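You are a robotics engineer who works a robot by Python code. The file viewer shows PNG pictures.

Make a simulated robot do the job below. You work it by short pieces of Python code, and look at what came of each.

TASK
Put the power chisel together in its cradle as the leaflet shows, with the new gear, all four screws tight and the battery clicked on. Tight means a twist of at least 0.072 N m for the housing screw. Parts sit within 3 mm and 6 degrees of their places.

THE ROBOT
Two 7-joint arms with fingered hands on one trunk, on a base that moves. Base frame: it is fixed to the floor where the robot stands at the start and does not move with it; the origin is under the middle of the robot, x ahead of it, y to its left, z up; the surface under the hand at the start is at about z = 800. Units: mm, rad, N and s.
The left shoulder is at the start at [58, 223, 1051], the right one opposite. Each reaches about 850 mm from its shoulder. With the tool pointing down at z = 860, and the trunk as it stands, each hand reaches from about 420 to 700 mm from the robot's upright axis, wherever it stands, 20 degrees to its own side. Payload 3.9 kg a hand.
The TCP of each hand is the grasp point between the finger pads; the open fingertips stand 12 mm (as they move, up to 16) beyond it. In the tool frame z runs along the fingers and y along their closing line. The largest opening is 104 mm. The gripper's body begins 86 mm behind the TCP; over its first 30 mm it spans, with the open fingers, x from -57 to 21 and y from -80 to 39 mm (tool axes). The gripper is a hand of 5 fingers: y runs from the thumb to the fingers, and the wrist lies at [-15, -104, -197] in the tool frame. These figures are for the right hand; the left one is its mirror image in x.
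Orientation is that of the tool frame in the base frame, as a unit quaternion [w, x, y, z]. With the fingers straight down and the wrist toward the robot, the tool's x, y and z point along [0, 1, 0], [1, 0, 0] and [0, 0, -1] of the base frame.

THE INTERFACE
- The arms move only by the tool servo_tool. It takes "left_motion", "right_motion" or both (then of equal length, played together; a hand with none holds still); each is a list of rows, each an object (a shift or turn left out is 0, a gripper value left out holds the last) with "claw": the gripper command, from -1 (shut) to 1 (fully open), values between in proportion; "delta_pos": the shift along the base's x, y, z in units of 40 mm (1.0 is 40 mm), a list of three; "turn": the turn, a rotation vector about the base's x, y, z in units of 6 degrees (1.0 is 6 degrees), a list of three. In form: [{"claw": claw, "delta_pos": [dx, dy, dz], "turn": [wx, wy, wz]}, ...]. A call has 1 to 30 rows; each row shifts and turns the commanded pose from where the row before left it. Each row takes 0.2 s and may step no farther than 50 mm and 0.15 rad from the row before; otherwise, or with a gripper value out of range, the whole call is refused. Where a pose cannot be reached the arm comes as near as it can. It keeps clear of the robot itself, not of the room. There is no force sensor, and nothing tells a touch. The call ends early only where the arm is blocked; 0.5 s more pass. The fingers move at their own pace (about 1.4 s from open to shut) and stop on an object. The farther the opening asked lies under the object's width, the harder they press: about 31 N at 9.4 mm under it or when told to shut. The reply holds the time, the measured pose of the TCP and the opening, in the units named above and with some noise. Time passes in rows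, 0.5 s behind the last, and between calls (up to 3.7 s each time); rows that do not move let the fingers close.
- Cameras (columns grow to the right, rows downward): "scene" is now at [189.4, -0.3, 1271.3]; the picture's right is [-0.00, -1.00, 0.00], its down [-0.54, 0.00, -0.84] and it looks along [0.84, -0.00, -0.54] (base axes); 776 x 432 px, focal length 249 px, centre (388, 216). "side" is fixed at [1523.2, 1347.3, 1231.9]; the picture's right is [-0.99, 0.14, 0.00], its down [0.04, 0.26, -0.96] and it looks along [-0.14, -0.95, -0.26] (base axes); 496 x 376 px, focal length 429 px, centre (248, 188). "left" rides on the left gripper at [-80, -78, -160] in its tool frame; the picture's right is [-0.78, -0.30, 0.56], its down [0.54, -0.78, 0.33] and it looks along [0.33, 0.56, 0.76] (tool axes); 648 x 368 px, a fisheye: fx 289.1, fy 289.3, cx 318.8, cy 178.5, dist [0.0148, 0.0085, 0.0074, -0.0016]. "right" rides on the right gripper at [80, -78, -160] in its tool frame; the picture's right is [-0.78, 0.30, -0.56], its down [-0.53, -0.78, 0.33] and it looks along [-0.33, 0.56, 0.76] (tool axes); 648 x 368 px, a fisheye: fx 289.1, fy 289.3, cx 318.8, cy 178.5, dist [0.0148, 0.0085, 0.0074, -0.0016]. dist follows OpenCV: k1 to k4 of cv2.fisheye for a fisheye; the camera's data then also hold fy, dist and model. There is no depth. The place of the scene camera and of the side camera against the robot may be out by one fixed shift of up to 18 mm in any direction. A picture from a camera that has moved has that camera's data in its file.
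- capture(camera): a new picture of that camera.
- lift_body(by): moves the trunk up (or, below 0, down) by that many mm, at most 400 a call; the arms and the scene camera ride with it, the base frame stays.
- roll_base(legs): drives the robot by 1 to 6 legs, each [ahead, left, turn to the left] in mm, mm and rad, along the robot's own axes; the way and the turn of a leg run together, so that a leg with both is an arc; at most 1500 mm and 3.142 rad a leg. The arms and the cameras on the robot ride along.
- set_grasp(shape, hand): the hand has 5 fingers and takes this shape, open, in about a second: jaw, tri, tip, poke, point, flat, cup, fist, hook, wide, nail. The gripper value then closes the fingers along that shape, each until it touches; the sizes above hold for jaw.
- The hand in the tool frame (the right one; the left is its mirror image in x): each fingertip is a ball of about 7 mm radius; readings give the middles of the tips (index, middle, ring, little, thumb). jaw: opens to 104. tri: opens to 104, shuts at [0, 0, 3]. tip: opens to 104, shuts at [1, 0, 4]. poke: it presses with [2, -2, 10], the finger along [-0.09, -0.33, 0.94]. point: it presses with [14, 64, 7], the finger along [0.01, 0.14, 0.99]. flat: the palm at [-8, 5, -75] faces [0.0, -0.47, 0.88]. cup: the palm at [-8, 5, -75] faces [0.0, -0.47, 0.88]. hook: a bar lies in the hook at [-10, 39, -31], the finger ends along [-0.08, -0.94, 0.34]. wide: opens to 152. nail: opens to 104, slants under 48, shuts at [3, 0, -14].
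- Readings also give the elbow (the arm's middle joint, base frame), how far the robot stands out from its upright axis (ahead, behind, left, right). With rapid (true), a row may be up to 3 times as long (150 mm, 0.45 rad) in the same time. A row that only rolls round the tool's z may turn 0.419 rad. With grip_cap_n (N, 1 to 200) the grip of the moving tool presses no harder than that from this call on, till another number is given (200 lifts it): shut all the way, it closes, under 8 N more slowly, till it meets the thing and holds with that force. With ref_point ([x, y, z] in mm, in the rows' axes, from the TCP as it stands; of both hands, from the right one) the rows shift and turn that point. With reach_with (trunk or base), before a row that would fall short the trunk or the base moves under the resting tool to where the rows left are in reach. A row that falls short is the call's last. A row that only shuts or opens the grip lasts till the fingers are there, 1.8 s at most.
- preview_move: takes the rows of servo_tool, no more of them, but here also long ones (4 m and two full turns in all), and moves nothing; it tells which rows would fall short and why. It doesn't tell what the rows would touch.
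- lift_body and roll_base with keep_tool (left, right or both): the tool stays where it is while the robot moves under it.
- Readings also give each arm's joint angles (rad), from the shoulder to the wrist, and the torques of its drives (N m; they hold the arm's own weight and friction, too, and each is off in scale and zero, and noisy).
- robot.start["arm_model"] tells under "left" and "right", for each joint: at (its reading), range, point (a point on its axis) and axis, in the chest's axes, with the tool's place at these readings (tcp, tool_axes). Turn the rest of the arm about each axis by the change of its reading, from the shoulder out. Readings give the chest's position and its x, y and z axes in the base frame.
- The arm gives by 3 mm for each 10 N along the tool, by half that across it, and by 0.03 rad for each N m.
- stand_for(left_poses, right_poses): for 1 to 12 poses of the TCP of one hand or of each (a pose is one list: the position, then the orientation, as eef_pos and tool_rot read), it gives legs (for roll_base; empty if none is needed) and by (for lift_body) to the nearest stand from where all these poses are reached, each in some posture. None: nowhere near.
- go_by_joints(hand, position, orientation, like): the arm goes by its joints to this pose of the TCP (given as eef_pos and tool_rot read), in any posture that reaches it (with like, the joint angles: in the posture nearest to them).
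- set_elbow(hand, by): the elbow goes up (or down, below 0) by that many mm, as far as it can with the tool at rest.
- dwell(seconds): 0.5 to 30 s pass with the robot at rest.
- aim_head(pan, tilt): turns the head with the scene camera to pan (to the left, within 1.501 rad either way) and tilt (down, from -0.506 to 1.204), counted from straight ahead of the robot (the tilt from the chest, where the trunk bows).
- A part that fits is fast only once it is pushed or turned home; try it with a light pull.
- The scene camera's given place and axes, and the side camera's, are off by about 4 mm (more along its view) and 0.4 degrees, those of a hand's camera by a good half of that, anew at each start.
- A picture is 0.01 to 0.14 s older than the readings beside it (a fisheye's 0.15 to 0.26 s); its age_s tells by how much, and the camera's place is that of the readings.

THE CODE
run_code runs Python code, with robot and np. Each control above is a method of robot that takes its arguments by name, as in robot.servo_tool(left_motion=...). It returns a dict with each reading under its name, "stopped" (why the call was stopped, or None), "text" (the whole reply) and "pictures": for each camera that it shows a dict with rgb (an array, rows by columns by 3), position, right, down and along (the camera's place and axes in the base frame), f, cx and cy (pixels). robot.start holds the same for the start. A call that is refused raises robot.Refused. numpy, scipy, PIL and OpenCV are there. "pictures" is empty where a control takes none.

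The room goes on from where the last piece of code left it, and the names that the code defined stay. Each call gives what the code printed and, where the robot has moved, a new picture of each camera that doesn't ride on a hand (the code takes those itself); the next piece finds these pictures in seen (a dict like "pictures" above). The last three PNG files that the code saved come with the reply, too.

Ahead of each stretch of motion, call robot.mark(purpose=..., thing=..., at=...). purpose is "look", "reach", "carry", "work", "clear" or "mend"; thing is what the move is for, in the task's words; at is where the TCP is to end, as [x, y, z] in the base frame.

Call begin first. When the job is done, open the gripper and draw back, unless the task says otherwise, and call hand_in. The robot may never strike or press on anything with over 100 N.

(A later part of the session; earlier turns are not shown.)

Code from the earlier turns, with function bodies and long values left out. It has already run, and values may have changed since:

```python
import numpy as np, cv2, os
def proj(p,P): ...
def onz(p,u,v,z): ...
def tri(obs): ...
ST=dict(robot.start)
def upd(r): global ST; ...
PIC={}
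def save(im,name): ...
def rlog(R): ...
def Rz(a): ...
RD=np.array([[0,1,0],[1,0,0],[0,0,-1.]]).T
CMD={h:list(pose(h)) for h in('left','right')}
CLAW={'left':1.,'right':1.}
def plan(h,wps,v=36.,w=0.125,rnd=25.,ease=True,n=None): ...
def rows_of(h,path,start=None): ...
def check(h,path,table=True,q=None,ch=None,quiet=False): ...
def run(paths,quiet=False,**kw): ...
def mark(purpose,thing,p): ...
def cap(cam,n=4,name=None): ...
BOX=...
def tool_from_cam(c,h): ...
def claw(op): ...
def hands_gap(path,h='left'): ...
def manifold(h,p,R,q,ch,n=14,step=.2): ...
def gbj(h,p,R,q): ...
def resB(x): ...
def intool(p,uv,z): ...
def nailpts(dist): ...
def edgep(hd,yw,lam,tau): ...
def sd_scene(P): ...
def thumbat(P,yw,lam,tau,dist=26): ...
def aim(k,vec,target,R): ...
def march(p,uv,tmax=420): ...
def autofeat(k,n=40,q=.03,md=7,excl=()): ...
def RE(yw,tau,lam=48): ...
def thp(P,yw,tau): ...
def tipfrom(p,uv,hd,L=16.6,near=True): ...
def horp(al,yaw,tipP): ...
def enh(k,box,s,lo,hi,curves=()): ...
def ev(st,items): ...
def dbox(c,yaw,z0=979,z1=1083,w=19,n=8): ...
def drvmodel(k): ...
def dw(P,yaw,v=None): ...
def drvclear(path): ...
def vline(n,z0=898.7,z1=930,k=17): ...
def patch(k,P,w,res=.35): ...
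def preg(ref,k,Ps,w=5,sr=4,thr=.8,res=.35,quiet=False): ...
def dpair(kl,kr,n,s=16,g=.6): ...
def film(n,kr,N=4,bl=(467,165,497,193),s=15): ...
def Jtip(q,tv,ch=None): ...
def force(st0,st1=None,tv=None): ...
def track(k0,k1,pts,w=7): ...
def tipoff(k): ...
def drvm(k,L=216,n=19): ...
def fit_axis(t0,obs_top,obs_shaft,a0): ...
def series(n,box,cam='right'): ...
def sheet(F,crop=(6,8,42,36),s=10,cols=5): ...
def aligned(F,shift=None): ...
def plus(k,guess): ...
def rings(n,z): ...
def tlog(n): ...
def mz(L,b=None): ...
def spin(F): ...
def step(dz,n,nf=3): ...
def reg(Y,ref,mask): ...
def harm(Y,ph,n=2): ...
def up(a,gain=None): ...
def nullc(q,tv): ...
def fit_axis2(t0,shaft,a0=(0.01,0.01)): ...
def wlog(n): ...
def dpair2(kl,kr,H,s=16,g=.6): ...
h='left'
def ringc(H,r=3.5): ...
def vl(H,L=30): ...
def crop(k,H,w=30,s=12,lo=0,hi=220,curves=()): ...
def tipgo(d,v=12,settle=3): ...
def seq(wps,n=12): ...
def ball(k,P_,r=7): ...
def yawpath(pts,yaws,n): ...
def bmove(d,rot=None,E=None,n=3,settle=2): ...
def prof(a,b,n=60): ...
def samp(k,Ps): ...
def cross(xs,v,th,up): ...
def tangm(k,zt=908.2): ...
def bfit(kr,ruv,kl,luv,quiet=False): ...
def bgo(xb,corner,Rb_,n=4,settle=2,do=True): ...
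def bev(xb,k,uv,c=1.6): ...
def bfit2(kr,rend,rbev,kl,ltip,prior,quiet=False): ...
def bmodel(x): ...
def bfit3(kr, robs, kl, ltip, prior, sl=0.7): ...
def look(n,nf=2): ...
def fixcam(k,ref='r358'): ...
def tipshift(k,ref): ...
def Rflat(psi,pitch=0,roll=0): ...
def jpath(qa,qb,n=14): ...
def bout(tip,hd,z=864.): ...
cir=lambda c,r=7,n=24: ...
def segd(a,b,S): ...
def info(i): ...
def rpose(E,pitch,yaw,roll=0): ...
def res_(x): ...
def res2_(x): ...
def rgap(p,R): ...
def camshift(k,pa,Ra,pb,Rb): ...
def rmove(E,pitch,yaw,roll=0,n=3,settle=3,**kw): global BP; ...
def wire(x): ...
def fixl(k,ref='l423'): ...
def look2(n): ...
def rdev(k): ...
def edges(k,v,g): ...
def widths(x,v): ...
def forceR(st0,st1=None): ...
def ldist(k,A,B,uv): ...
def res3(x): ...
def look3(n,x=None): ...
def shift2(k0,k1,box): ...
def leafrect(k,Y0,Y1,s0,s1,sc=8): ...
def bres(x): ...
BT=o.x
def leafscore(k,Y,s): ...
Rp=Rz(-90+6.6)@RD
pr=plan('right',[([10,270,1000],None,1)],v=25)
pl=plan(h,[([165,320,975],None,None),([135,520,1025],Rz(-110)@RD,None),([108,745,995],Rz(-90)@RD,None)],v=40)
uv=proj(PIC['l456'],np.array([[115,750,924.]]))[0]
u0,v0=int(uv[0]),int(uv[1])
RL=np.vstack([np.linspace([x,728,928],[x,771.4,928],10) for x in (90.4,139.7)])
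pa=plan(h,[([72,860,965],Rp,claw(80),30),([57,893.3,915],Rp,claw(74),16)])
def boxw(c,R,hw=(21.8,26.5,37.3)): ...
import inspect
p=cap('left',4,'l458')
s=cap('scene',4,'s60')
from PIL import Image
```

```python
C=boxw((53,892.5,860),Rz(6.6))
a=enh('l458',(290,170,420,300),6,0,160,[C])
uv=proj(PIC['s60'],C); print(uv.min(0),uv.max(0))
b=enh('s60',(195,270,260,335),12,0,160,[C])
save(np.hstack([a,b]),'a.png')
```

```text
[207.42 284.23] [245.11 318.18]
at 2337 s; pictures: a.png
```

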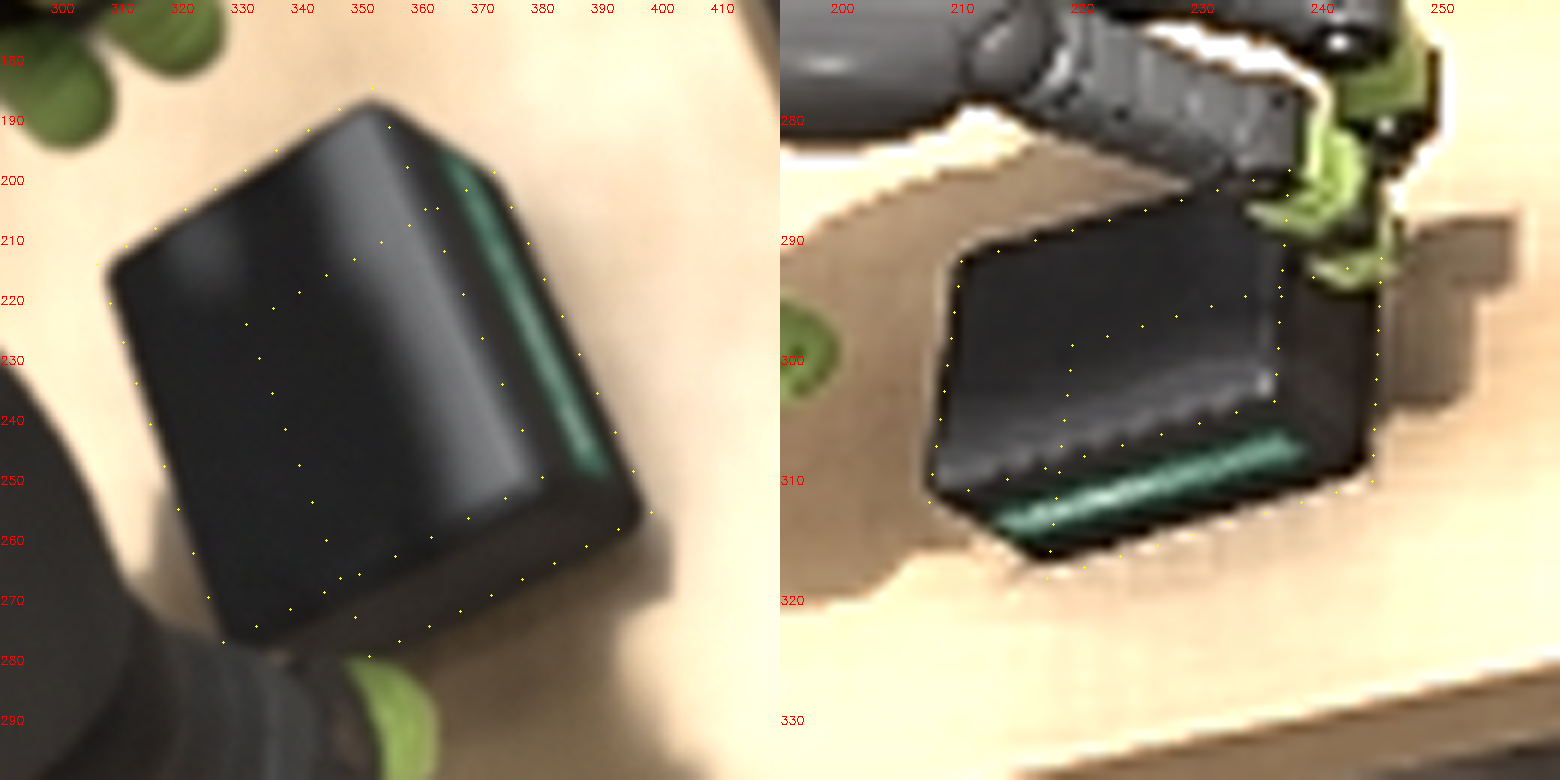

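```python
h='left'
g=np.array([53,892.5,883.5])
path=plan(h,[((53.3,892.6,903),Rp,None,14),(g,Rp,None,10)])
path+= [path[-1]]
check(h,path)
mark('reach','battery',g)
run({h:path})
p=cap('left',4,'l459')
B0=dict(ST)
save(enh('l459',(270,120,460,330),4,0,200,[boxw((53,892.5,860),Rz(6.6))]),'a.png')
print(ST['left_opening'],ST['left_fingertips'])
```

```text
left 6 rows; ik err 0.0 q [ 106.  127. -124.  123.  105.  -58.  -67.] {'cradle': (30.0, 1, 3), 'works': (53.0, 6, 2), 'table': (11.0, 0, 4)}
left at [ 52.45 894.18 881.  ] rot [  0.04   0.39 -83.07] err [-0.55  1.68 -2.5 ] [0.27, 0.25, 0.33] open 76.7 q [ 105.  127. -124.  123.  105.  -58.  -67.] elbow [-206. 1124. 1156.] t 2339.2
76.7 [[-8.9, 44.6, 4.7], [9.2, 44.2, 3.9], [24.9, -7.3, -54.4], [35.9, -7.9, -62.0], [0.7, -45.5, 3.6]]
at 2342 s; pictures: scene, side, a.png
```

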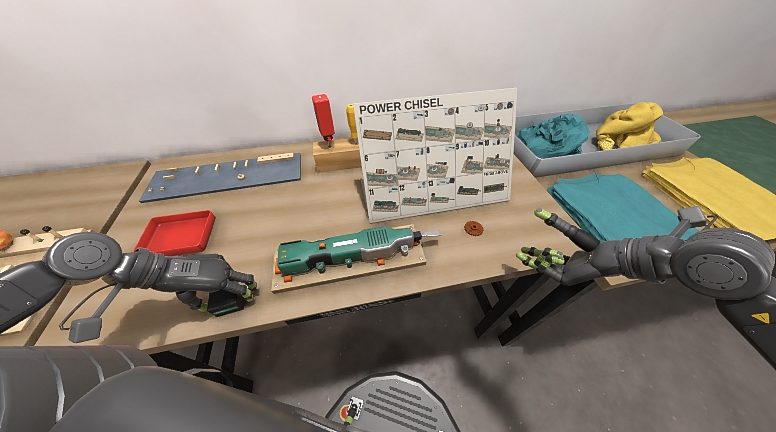

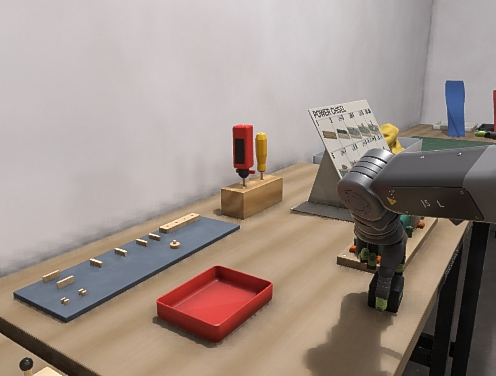

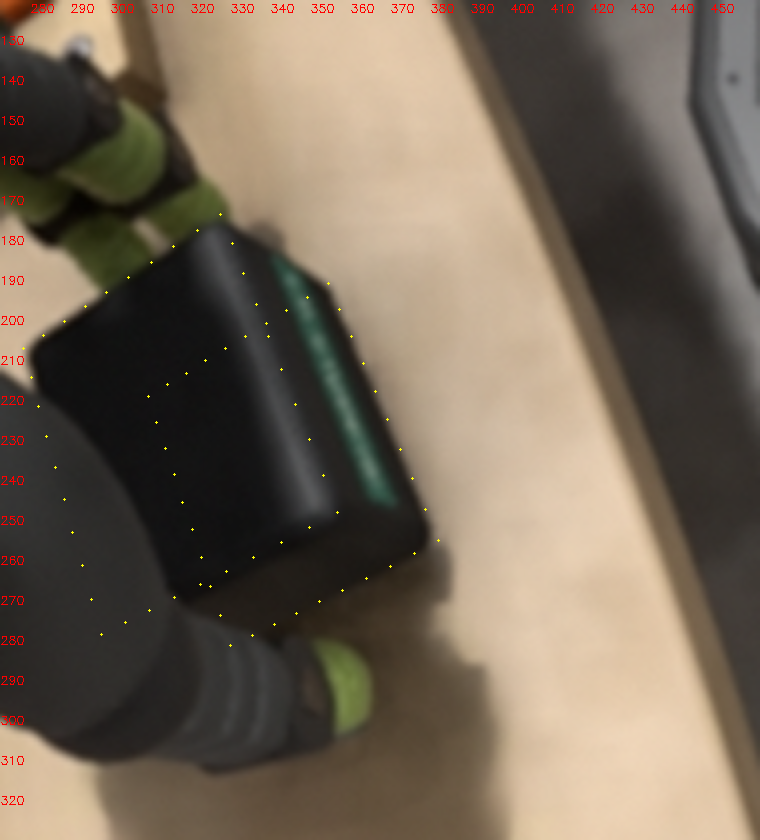

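```python
print(tool_from_cam(PIC['l459'],h)[0])
g=CMD[h][0].copy()
mark('reach','battery',g)
run({h:[(g,Rp,claw(40))]},grip_cap_n=30)
run({h:[(g,Rp,claw(40))]*2})
p=cap('left',4,'l460')
save(enh('l460',(250,120,440,330),4,0,200,[boxw((53,892.5,860),Rz(6.6))]),'a.png')
print(ST['left_opening'],ST['left_fingertips'],force(B0,tv=np.zeros(3))[0])
```

```text
[ 54.2  892.29 881.33]
left at [ 52.45 894.18 881.1 ] rot [  0.15   0.34 -83.07] err [-0.55  1.68 -2.4 ] [0.31, 0.14, 0.33] open 48.8 q [ 105.  127. -124.  123.  105.  -58.  -67.] elbow [-206. 1124. 1156.] t 2343.5
left at [ 52.29 893.91 881.1 ] rot [  0.1    0.23 -83.07] err [-0.71  1.41 -2.4 ] [0.21, 0.09, 0.33] open 47.0 q [ 105.  127. -124.  123.  105.  -58.  -68.] elbow [-206. 1125. 1158.] t 2344.7
47.0 [[-9.4, 30.2, 4.2], [8.4, 31.2, 3.4], [24.8, -4.9, -64.7], [36.5, -5.9, -70.1], [-0.5, -35.2, 2.8]] [ 0.4 -0.2  0.1]
at 2347 s; pictures: scene, side, a.png
```

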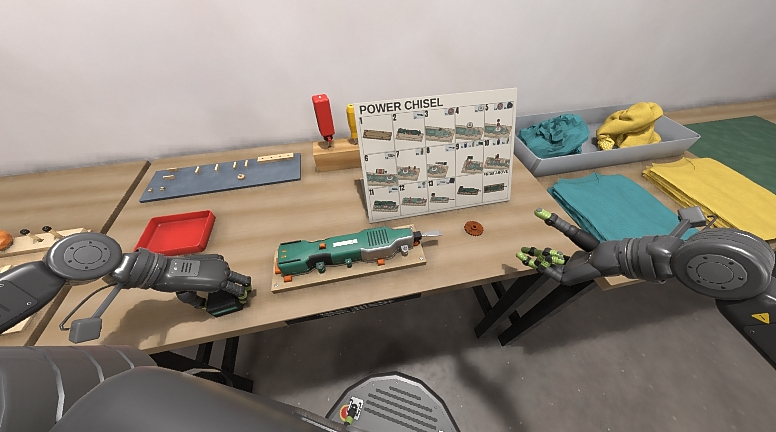

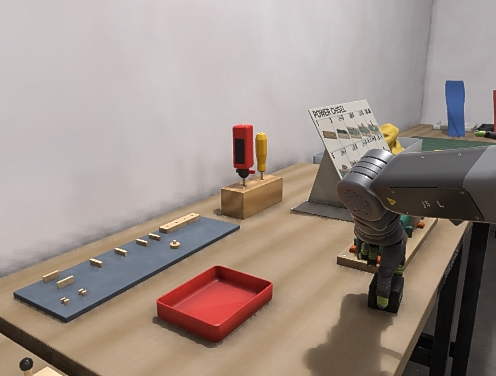

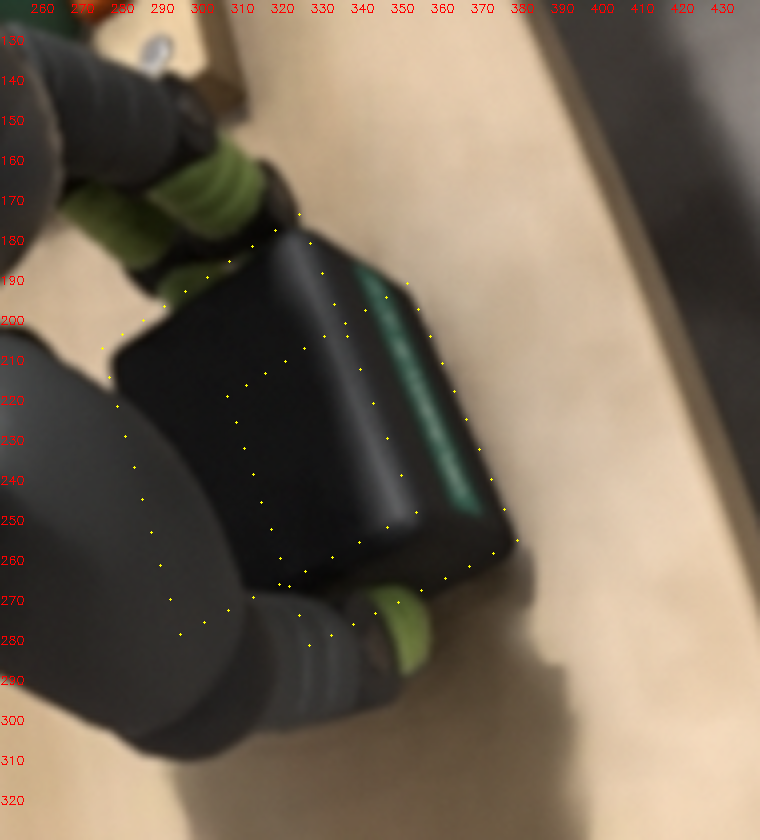

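```python
R90=Rz(-90)@RD
tgt=np.array([115.3,747.4,964])
path=plan(h,[((54,891,915),Rp,claw(30),14),((76,850,975),Rz(-86)@RD,None,24),((113,755,976),R90,None,24),(tgt,R90,None,8)])
path+=[path[-1]]*3
q=check(h,path)
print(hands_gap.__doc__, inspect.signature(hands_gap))
pv=robot.preview_move(left_motion=rows_of(h,path)); print(pv['text'][:500])
```

```text
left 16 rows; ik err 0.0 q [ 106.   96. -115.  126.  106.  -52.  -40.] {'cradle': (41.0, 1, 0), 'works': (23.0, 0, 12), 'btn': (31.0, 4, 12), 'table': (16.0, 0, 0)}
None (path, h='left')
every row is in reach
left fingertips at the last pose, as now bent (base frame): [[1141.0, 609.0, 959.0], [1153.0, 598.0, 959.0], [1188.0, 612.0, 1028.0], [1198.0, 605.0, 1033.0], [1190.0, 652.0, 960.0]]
at 2349 s; pictures: scene, side
```

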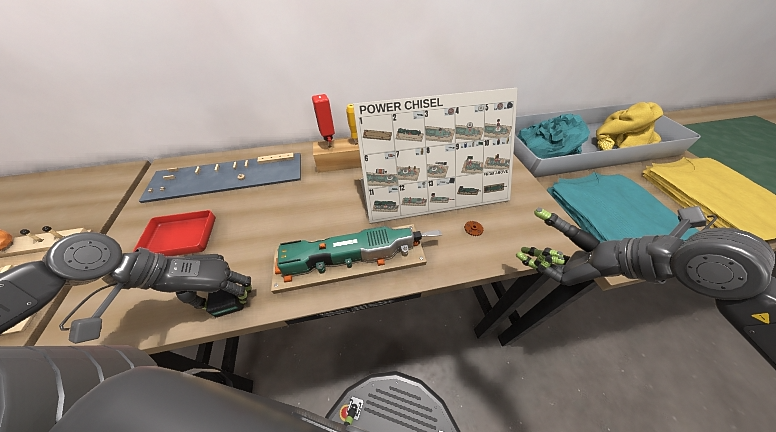

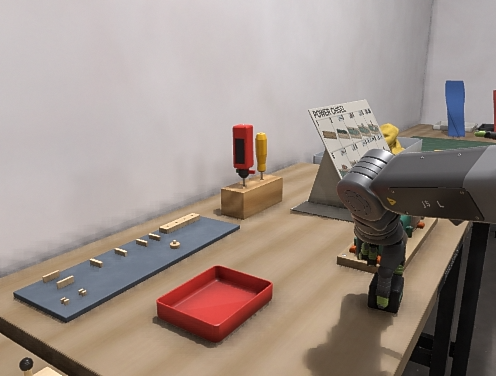

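```python
mark('carry','battery',tgt)
run({h:path})
p=cap('left',6,'l461'); s=cap('scene',4,'s61'); d=cap('side',4,'d61')
print(ST['left_opening'],ST['left_fingertips'],tool_from_cam(p,h))
p0,R0=tool_from_cam(PIC['l460'],h)
BC=R0.T@(np.array([53,893.6,860])-p0); BR=R0.T@Rz(6.6); print(BC)
def batw(pic,d=(0,0,0)):
    pt,Rt=tool_from_cam(pic,'left'); return boxw(pt+Rt@(BC+np.array(d)),Rt@BR)
pt,Rt=tool_from_cam(p,h); print('battery',pt+Rt@BC, np.degrees(rlog(Rt@BR)))
a=enh('l461',(250,130,440,330),4,0,200,[batw(p),RL])
uv=proj(s,batw(p)); print(uv.min(0),uv.max(0))
b=enh('s61',(255,200,335,280),10,0,200,[batw(p),RL])
save(np.hstack([a,b]),'a.png')
uv=proj(d,batw(p)); print(uv.min(0),uv.max(0))
```

```text
left at [116.04 747.59 962.7 ] rot [ -0.17  -0.06 -90.1 ] err [ 0.74  0.19 -1.3 ] [-0.15, 0.07, -0.1] open 42.1 q [ 104.   97. -113.  126.  106.  -52.  -40.] elbow [ -42. 1098. 1202.] t 2353.4
42.1 [[-9.4, 30.2, 4.2], [9.0, 29.7, 3.5], [25.6, -3.7, -64.7], [36.5, -5.9, -70.1], [-0.5, -33.9, 3.1]] (array([115.84, 746.86, 962.83]), array([[ 1.,  0.,  0.],
       [ 0., -1.,  0.],
       [ 0., -0., -1.]]))
[-0.97 -1.34 21.11]
battery [114.91 748.2  941.71] [-0.24 -0.05 -0.25]
[270.17 228.78] [303.08 260.09]
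[366.06 196.6 ] [400.01 227.8 ]
at 2361 s; pictures: scene, side, a.png
```

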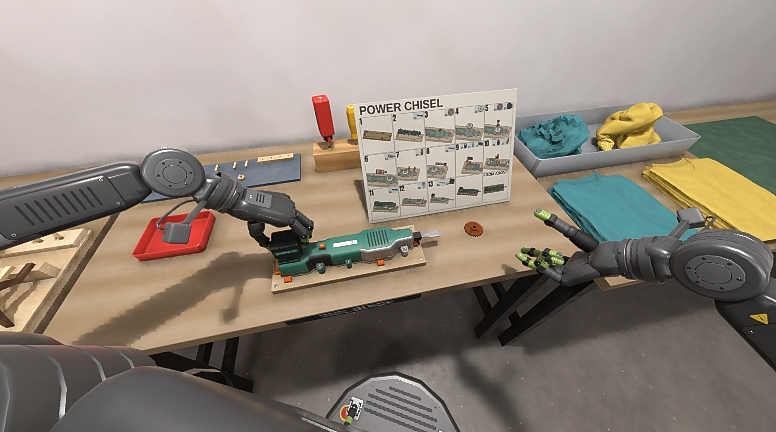

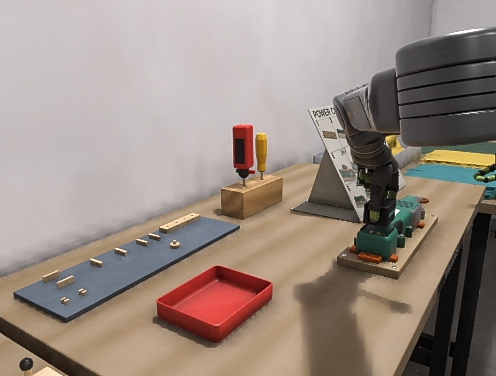

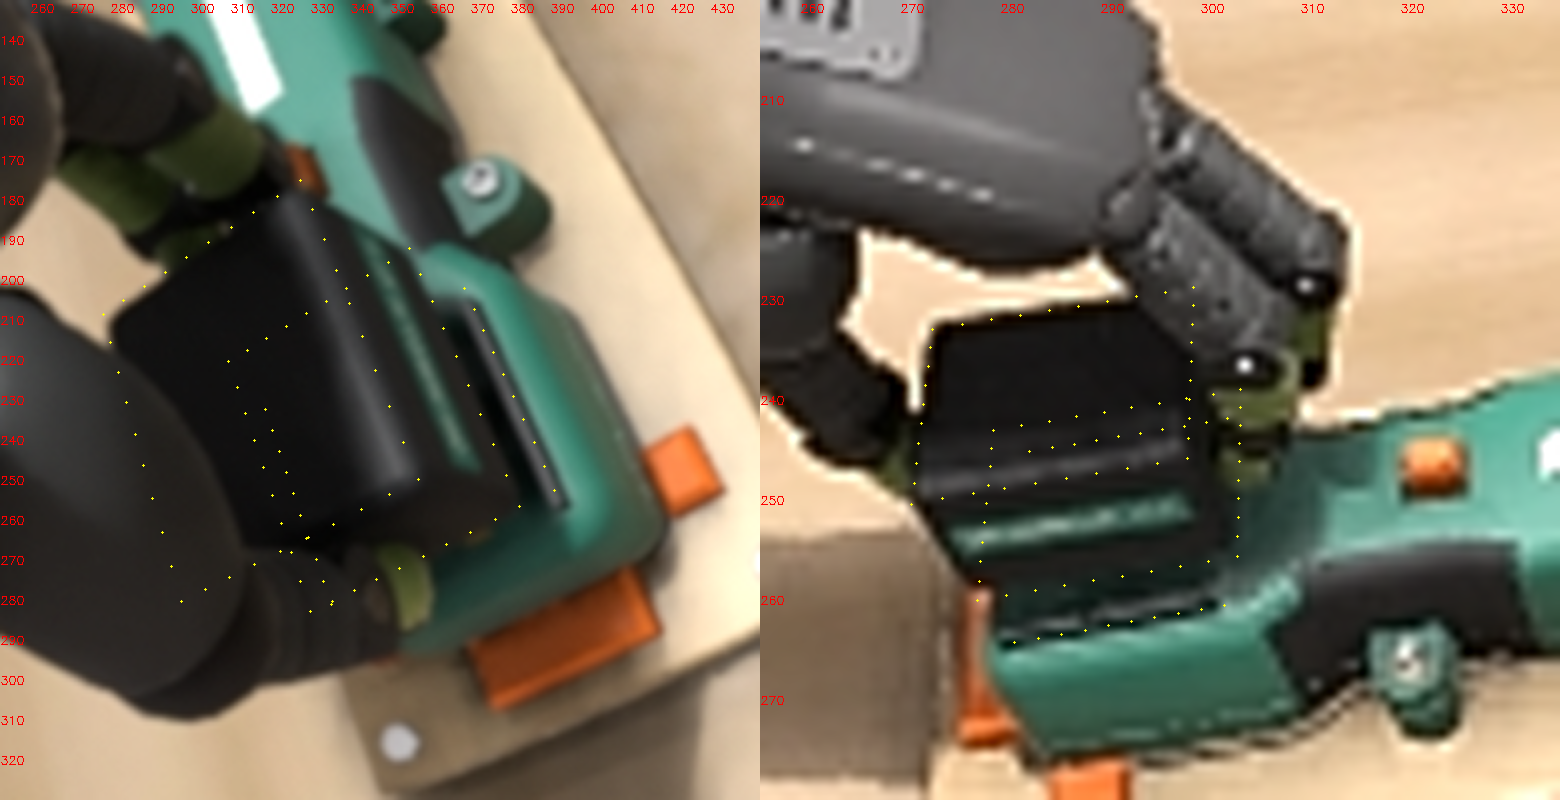

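```python
print(RL[[0,9,10,19]])
a=enh('l461',(335,180,405,280),10,0,130)
b=enh('l456',(320,200,420,300),10,0,200,[RL])
save(np.hstack([a,b]),'a.png')
save(enh('d61',(350,180,420,260),12,0,160,[batw(p),RL]),'b.png')
```

```text
[[ 90.4 728.  928. ]
 [ 90.4 771.4 928. ]
 [139.7 728.  928. ]
 [139.7 771.4 928. ]]
at 2361 s; pictures: a.png, b.png
```

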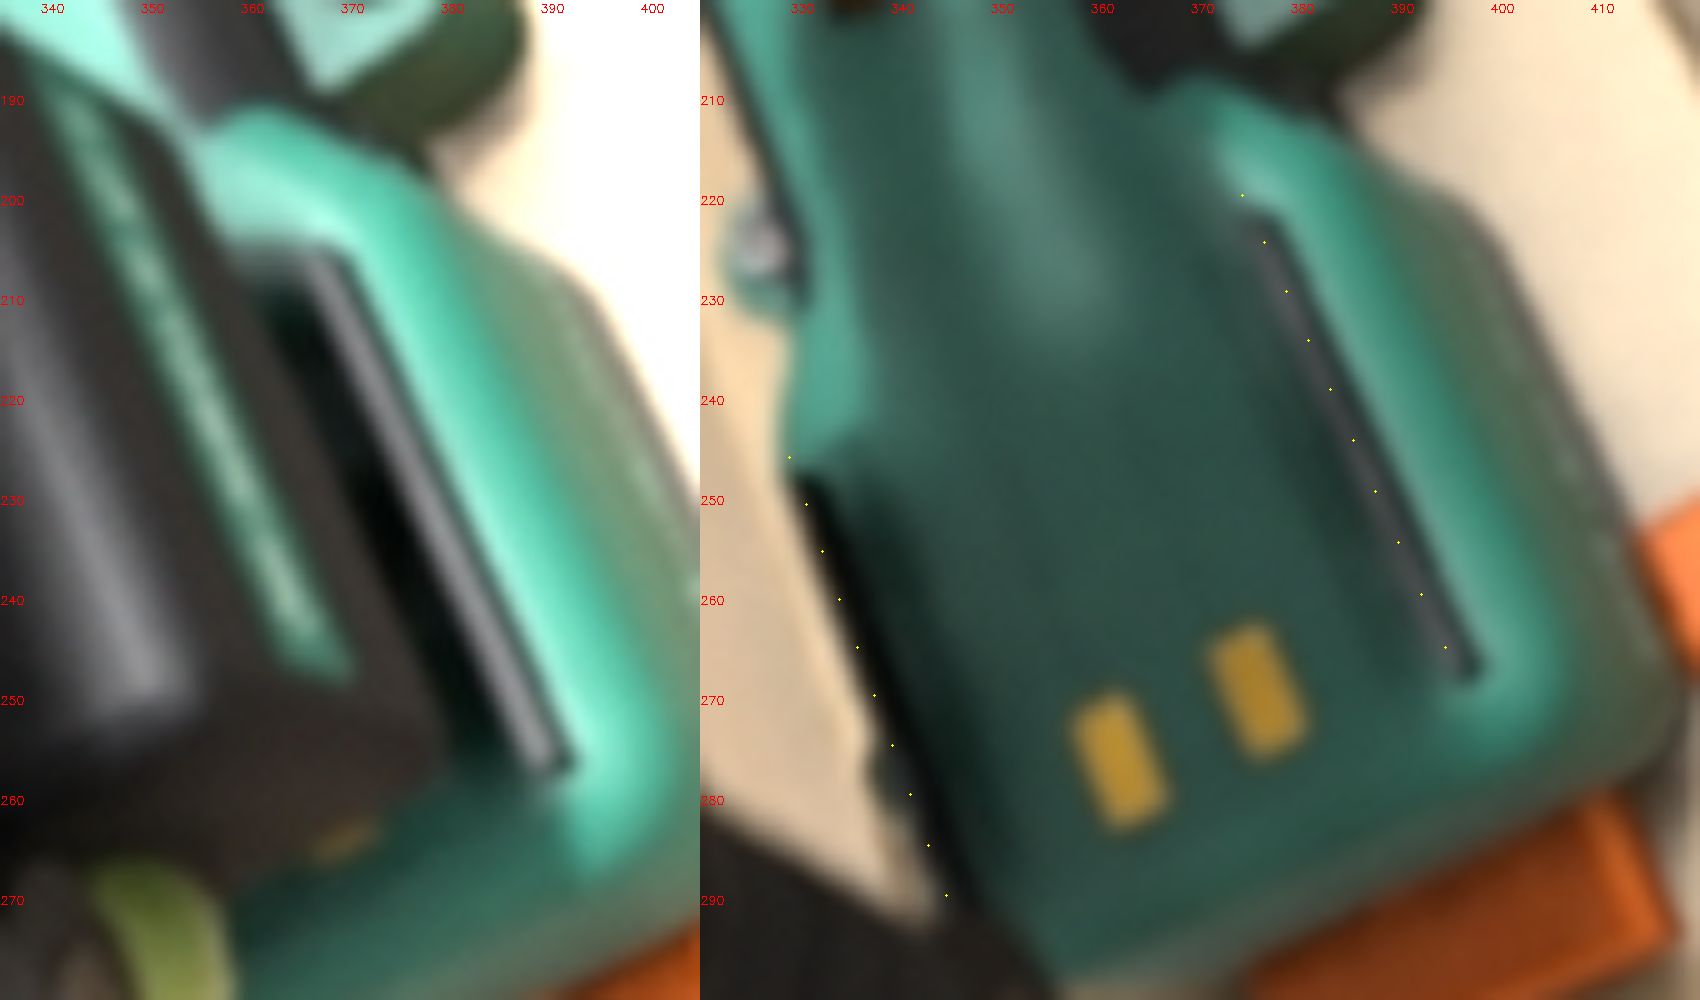

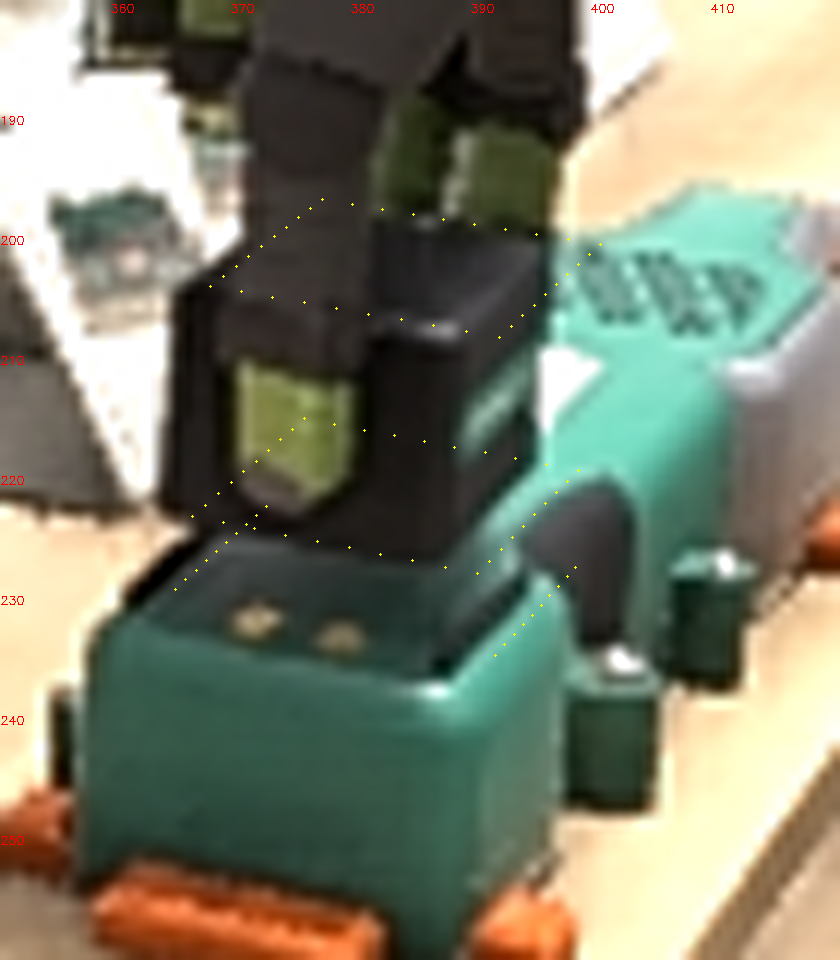

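```python
P6=PIC['l456']; P1=PIC['l461']
print('l461 rail top', onz(P1,366.0-.5,205.3-.5,928),onz(P1,389-.5,257.3-.5,928))
print('l456 near rail top', onz(P6,375.5-.5,221.8-.5,928),onz(P6,395.5-.5,268.5-.5,928),'far',onz(P6,329.5-.5,247.6-.5,928))
print('l456 contacts',onz(P6,375.5-.5,269.2-.5,923.9),onz(P6,362-.5,276.2-.5,923.9))
print('tri rail ends',tri([(P1,365.5,204.8),(P6,375,221.3)]),tri([(P1,388.5,256.8),(P6,395,268)]))
zb=941.7
print('battery near bottom',[onz(P1,u-.5,v-.5,zb+1) for u,v in[(352.5,194.5),(365,222),(379,252)]])
print('battery +Y bottom',[onz(P1,u-.5,v-.5,zb+.5) for u,v in[(378,258),(360,268)]])
print('battery top far',[onz(P1,u-.5,v-.5,zb+36.8) for u,v in[(277,210),(322,178.5),(300,193)]])
# stripe ends
def onx(pic,u,v,X):
    a=onz(pic,u,v,900.); o=pic['position']; return o+(a-o)*(X-o[0])/(a[0]-o[0])
for X in (92,93,94): print(X,onx(P1,340.5-.5,189.5-.5,X),onx(P1,366.5-.5,247-.5,X))
S1=PIC['s61']
print('scene stripe',onx(S1,274.2-.5,254.4-.5,93),onx(S1,297.8-.5,250.6-.5,93),'rail',onz(S1,279-.5,263.8-.5,928),onz(S1,300.5-.5,259.7-.5,928))
print(tri([(P1,340,189),(S1,297.3,250.1)]),tri([(P1,366,246.5),(S1,273.7,253.9)]),tri([(P1,388.5,256.8),(S1,278.5,263.3)]))
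```

```text
l461 rail top [ 91.77 729.55 928.  ] [ 91.81 774.09 928.  ]
l456 near rail top [ 90.47 729.77 928.  ] [ 91.1  773.98 928.  ] far [140.1  729.17 928.  ]
l456 contacts [108.45 765.73 923.9 ] [122.16 765.85 923.9 ]
tri rail ends (array([ 90.32, 730.92, 930.76]), [array([ 0.7, -0.4]), array([-0.6,  0.4])]) (array([ 91.8 , 773.75, 926.79]), [array([ 0.4, -0.3]), array([-0.4,  0.2])])
battery near bottom [array([ 93.48, 723.47, 942.7 ]), array([ 93.11, 747.48, 942.7 ]), array([ 92.37, 771.48, 942.7 ])]
battery +Y bottom [array([ 94.8 , 774.68, 942.2 ]), array([109.36, 775.06, 942.2 ])]
battery top far [array([136.68, 722.3 , 978.5 ]), array([ 96.37, 721.79, 978.5 ]), array([115.02, 721.41, 978.5 ])]
92 [ 92.   728.89 966.42] [ 92.   770.94 962.77]
93 [ 93.   727.19 963.68] [ 93.   769.98 959.96]
94 [ 94.   725.49 960.94] [ 94.   769.03 957.15]
scene stripe [ 93.   772.75 965.52] [ 93.   726.75 964.85] rail [ 93.57 775.62 928.  ] [ 94.45 731.1  928.  ]
(array([ 93.28, 727.09, 963.87]), [array([-0.5,  0. ]), array([-0. ,  0.2])]) (array([ 90.97, 772.16, 967.37]), [array([-1.1, -0. ]), array([-0.1,  0.3])]) (array([ 91.28, 774.66, 930.92]), [array([-0.5, -0. ]), array([-0.1,  0.2])])
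at 2361 s; pictures: none, as the robot has not moved
```

```python
def ridge(pic,a,b,ch,half=4,n=14):
    im=ch(pic['rgb'].astype(np.float32)); out=[]
    from scipy.ndimage import map_coordinates
    a=np.array(a,float); b=np.array(b,float); d=(b-a)/np.linalg.norm(b-a); nn=np.array([d[1],-d[0]])
    for t in np.linspace(.1,.9,n):
        c=a+t*(b-a); s=np.linspace(-half,half,81); P=c+s[:,None]*nn
        v=np.mean([map_coordinates(im,[(P+k*d)[:,1],(P+k*d)[:,0]],order=3) for k in(-1,0,1)],0)
        w=np.clip(v-(v.max()*.6+v.min()*.4),0,None); out.append(c+nn*(s@w/w.sum()))
    return np.array(out)
G=lambda x:x[...,1]; 
st=ridge(P1,(340,189),(366,246.5),G); ra=ridge(P1,(365.5,204.8),(388.5,256.8),lambda x:x[...,0],2.2)
def linefit(pic,uv,z):
    Q=np.array([onz(pic,u,v,z) for u,v in uv]); k=np.polyfit(Q[:,1]-750,Q[:,0],1); return 'X at Y750 %.2f yaw %.2f rms %.2f'%(k[1],-np.degrees(k[0]),np.std(Q[:,0]-np.polyval(k,Q[:,1]-750)))
print('stripe',linefit(P1,st,962)); print('rail',linefit(P1,ra,928))
# the same stripe while the battery lay on the table
for k,a,b in[('l458',(364.5,195),(388,247)),('l459',(339,184),(365,245)),('l460',(340,187),(366,247))]:
    s_=ridge(PIC[k],a,b,G); 
    for z in(878,880,882):
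        Q=np.array([onz(PIC[k],u,v,z) for u,v in s_]); kk=np.polyfit(Q[:,1]-892,Q[:,0],1); print(k,z,kk[1].round(2),(-np.degrees(kk[0])).round(2))
hl=ridge(P1,(324,192),(348,248),lambda x:x[...,0],7); print('highlight',linefit(P1,hl,977))
st2=ridge(S1,(273.7,253.9),(297.3,250.1),G,2); print('scene stripe',linefit(S1,st2,962))
ra2=ridge(S1,(278.5,263.3),(300,259.2),lambda x:x[...,0],1.3); print('scene rail',linefit(S1,ra2,928))
```

```text
stripe X at Y750 92.25 yaw 0.90 rms 0.06
rail X at Y750 91.24 yaw 0.30 rms 0.03
l458 878 30.81 6.25
l458 880 30.26 6.25
l458 882 29.7 6.25
l459 878 31.3 6.53
l459 880 30.58 6.53
l459 882 29.86 6.53
l460 878 31.02 6.9
l460 880 30.31 6.9
l460 882 29.6 6.9
highlight X at Y750 96.37 yaw -0.65 rms 0.08
scene stripe X at Y750 95.41 yaw -1.20 rms 0.15
scene rail X at Y750 94.80 yaw 1.50 rms 0.20
at 2361 s; pictures: none, as the robot has not moved
```

```python
Rb=Rz(-90.4)@RD
t2=np.array([116.4,750.9,951.5])
mark('carry','battery',(116.4,750.9,945))
path=plan(h,[((116.4,750.9,958),Rb,None,5),(t2,Rb,None,4)]); path+=[path[-1]]*2
run({h:path})
B1=dict(ST)
p=cap('left',6,'l462'); d=cap('side',4,'d62')
pt,Rt=tool_from_cam(p,h); print('battery',pt+Rt@BC, np.degrees(rlog(Rt@BR)))
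RL2=RL+[.6,2,0]
a=enh('l462',(330,175,410,285),9,0,130,[batw(p),RL2])
b=enh('d62',(350,190,410,256),15,0,160)
save(np.hstack([a,b]),'a.png')
```

```text
left at [116.38 751.54 950.7 ] rot [  0.01  -0.28 -90.61] err [-0.02  0.64 -0.8 ] [-0.17, -0.19, -0.21] open 42.5 q [ 102.   97. -114.  125.  106.  -50.  -43.] elbow [ -42. 1098. 1202.] t 2363.4
battery [115.99 751.5  930.11] [-0.32 -0.11 -0.64]
at 2369 s; pictures: scene, side, a.png
```

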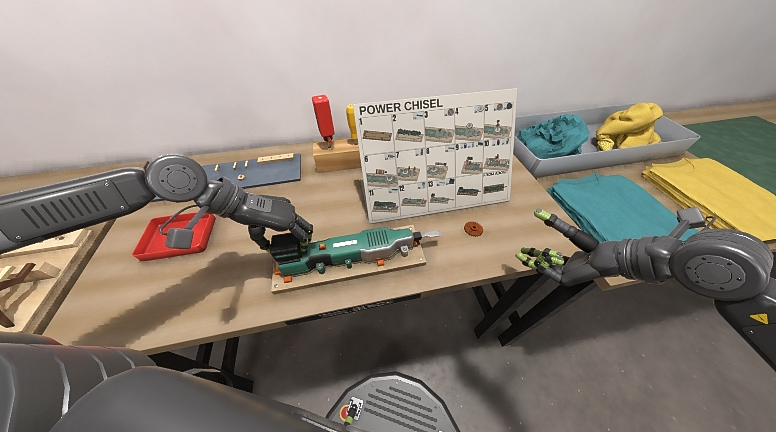

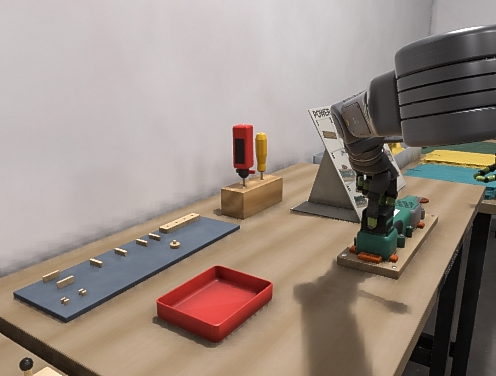

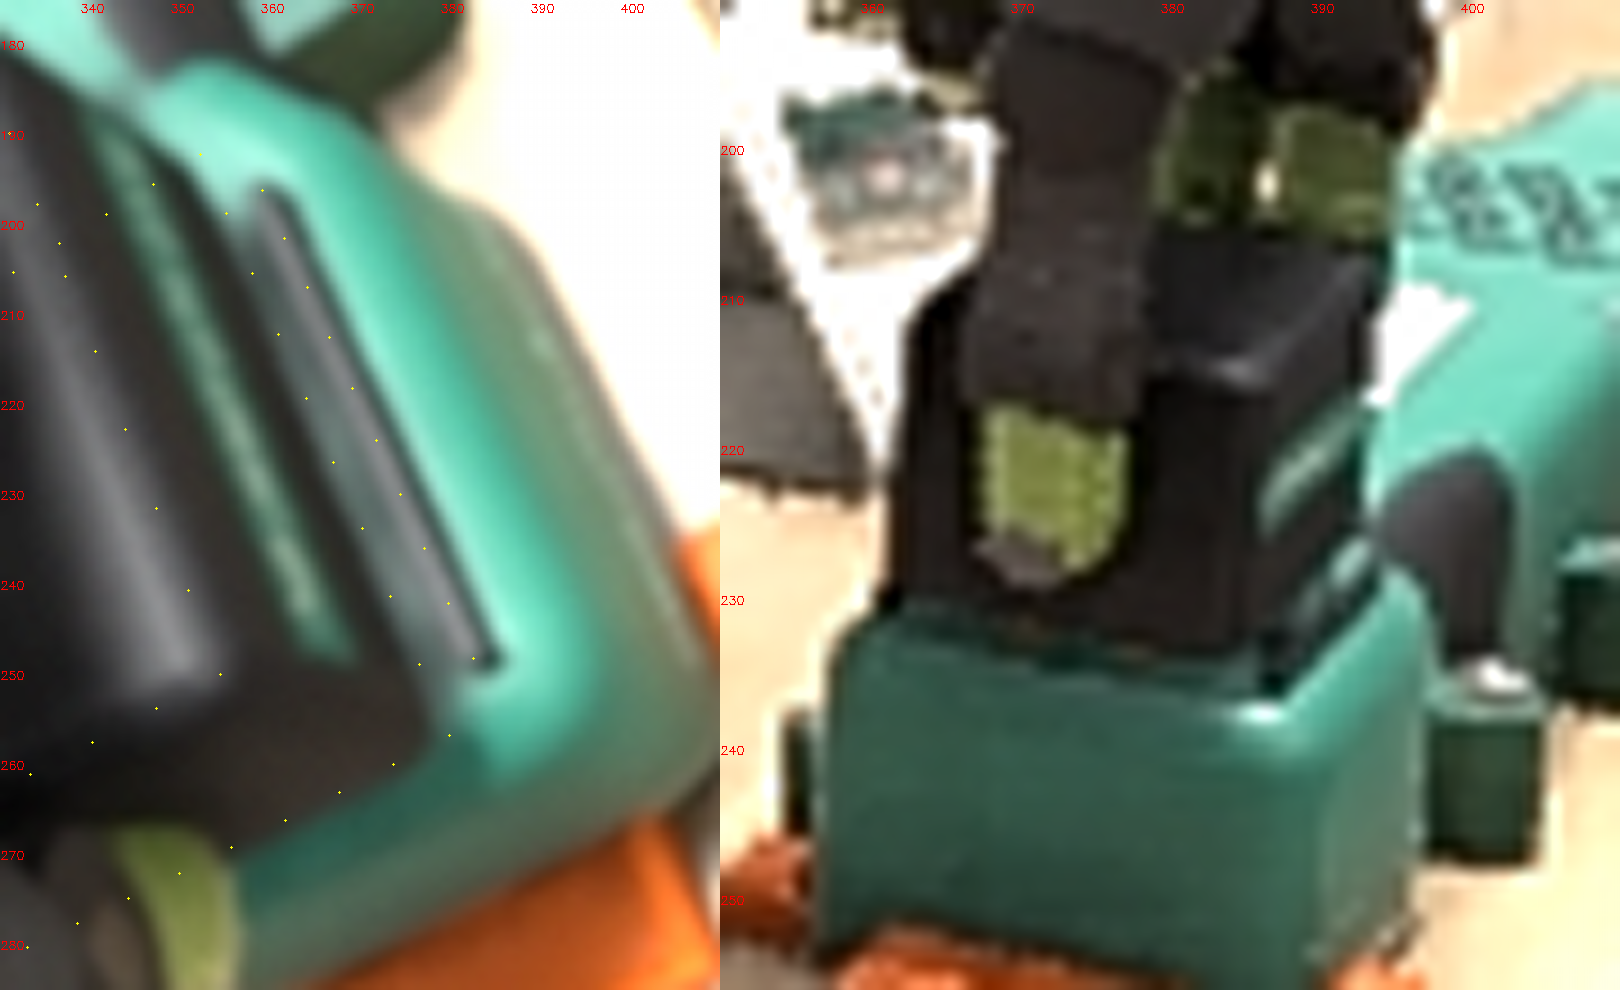

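```python
t3=np.array([116.1,750.9,944.0])
path=plan(h,[(t3,Rb,None,2.5)]); path+=[path[-1]]
run({h:path})
print(force(B1,tv=np.zeros(3))[0])
p=cap('left',6,'l463'); d=cap('side',4,'d63')
pt,Rt=tool_from_cam(p,h); print('battery',pt+Rt@BC, np.degrees(rlog(Rt@BR)))
a=enh('l463',(330,175,410,285),9,0,130,[batw(p),RL2])
b=enh('d63',(350,190,410,256),15,0,160)
save(np.hstack([a,b]),'a.png')
```

```text
left at [115.72 749.73 948.3 ] rot [  0.13  -0.34 -90.46] err [-0.38 -1.17  4.3 ] [-0.13, -0.3, -0.06] open 42.9 q [ 102.   96. -115.  125.  105.  -49.  -43.] elbow [ -41. 1101. 1205.] t 2372.3
[-2.3  1.   8.5]
battery [116.13 751.07 926.77] [-0.28 -0.39 -0.61]
at 2378 s; pictures: scene, side, a.png
```

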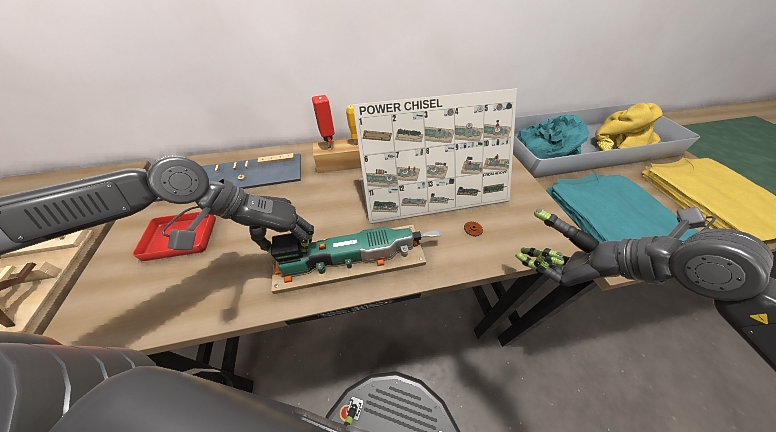

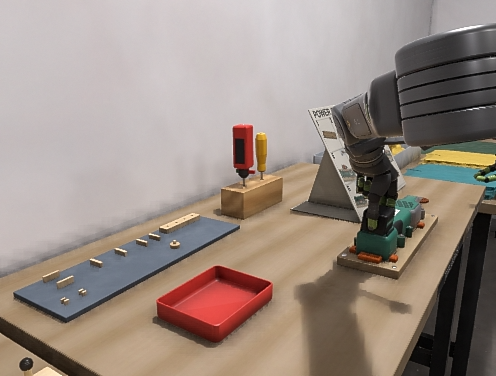

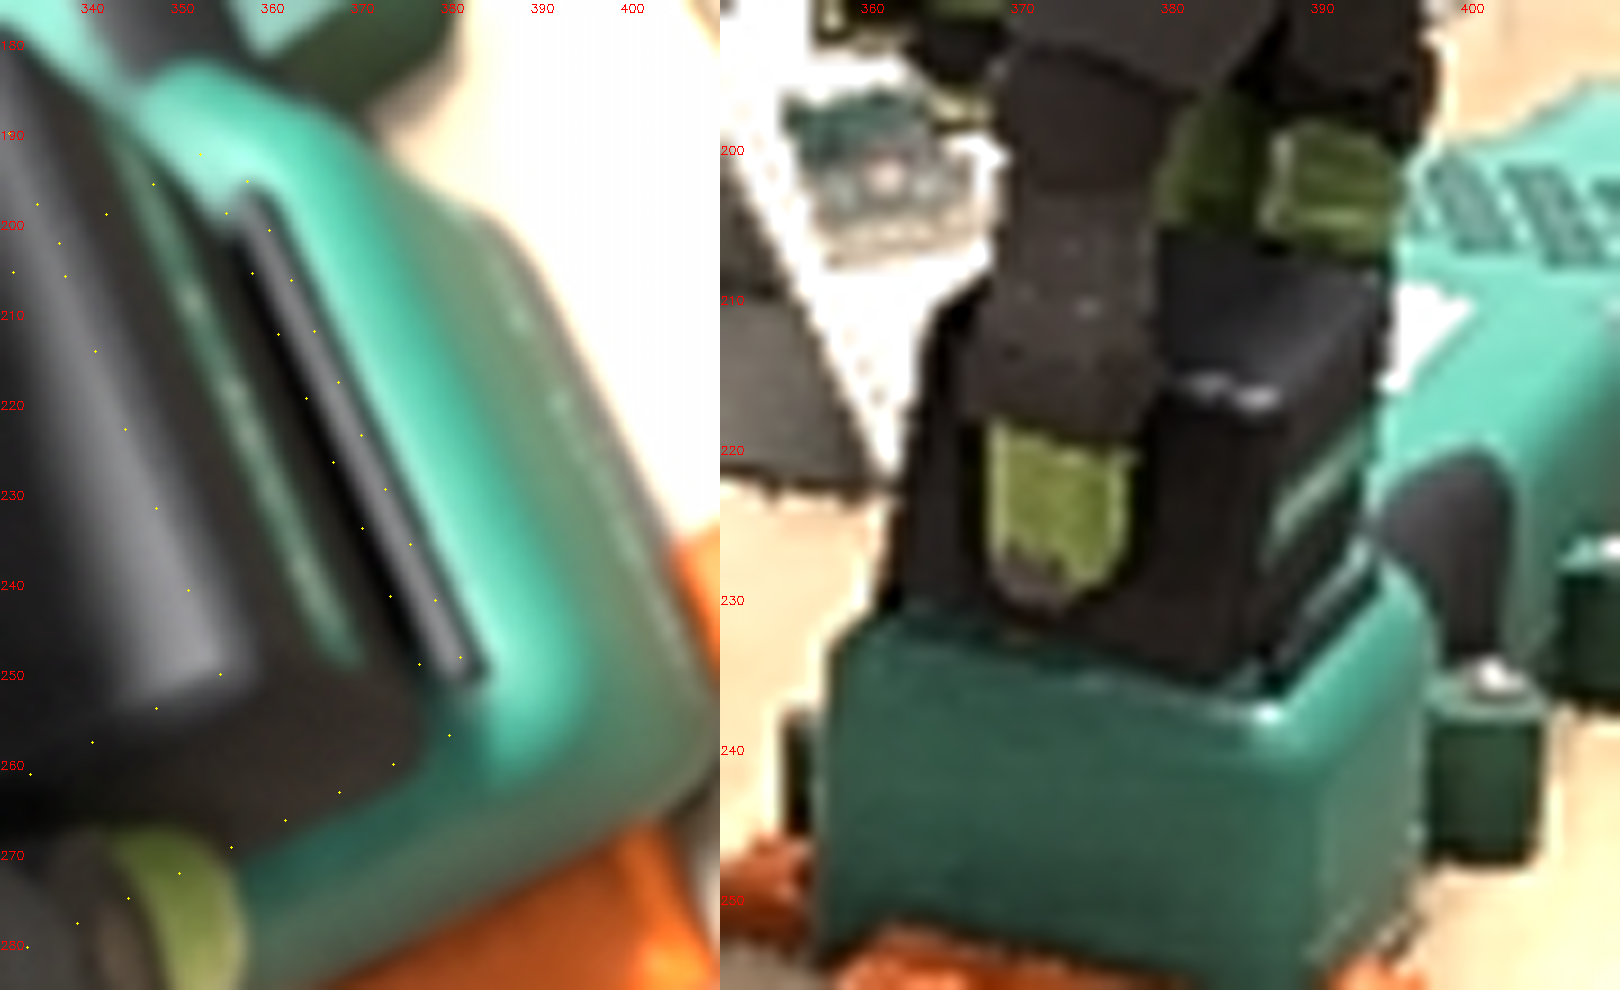

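```python
path=plan(h,[((115.4,751.1,946.0),Rb,None,2.0),((113.4,751.1,945.6),Rb,None,1.0)]); path+=[path[-1]]
run({h:path})
print(force(B1,tv=np.zeros(3))[0])
p=cap('left',6,'l464'); d=cap('side',4,'d64')
pt,Rt=tool_from_cam(p,h); print('battery',pt+Rt@BC, np.degrees(rlog(Rt@BR)))
a=enh('l464',(330,175,410,285),9,0,130,[batw(p),RL2])
b=enh('d64',(350,190,410,256),15,0,160)
save(np.hstack([a,b]),'a.png')
```

```text
left at [114.42 750.72 948.2 ] rot [  0.36  -0.44 -90.35] err [ 1.02 -0.38  2.6 ] [-0.05, -0.51, 0.05] open 42.4 q [ 102.   97. -114.  126.  105.  -49.  -43.] elbow [ -40. 1099. 1204.] t 2381.2
[1. 1. 8.]
battery [114.43 751.4  928.39] [-0.33 -0.51 -0.67]
at 2387 s; pictures: scene, side, a.png
```

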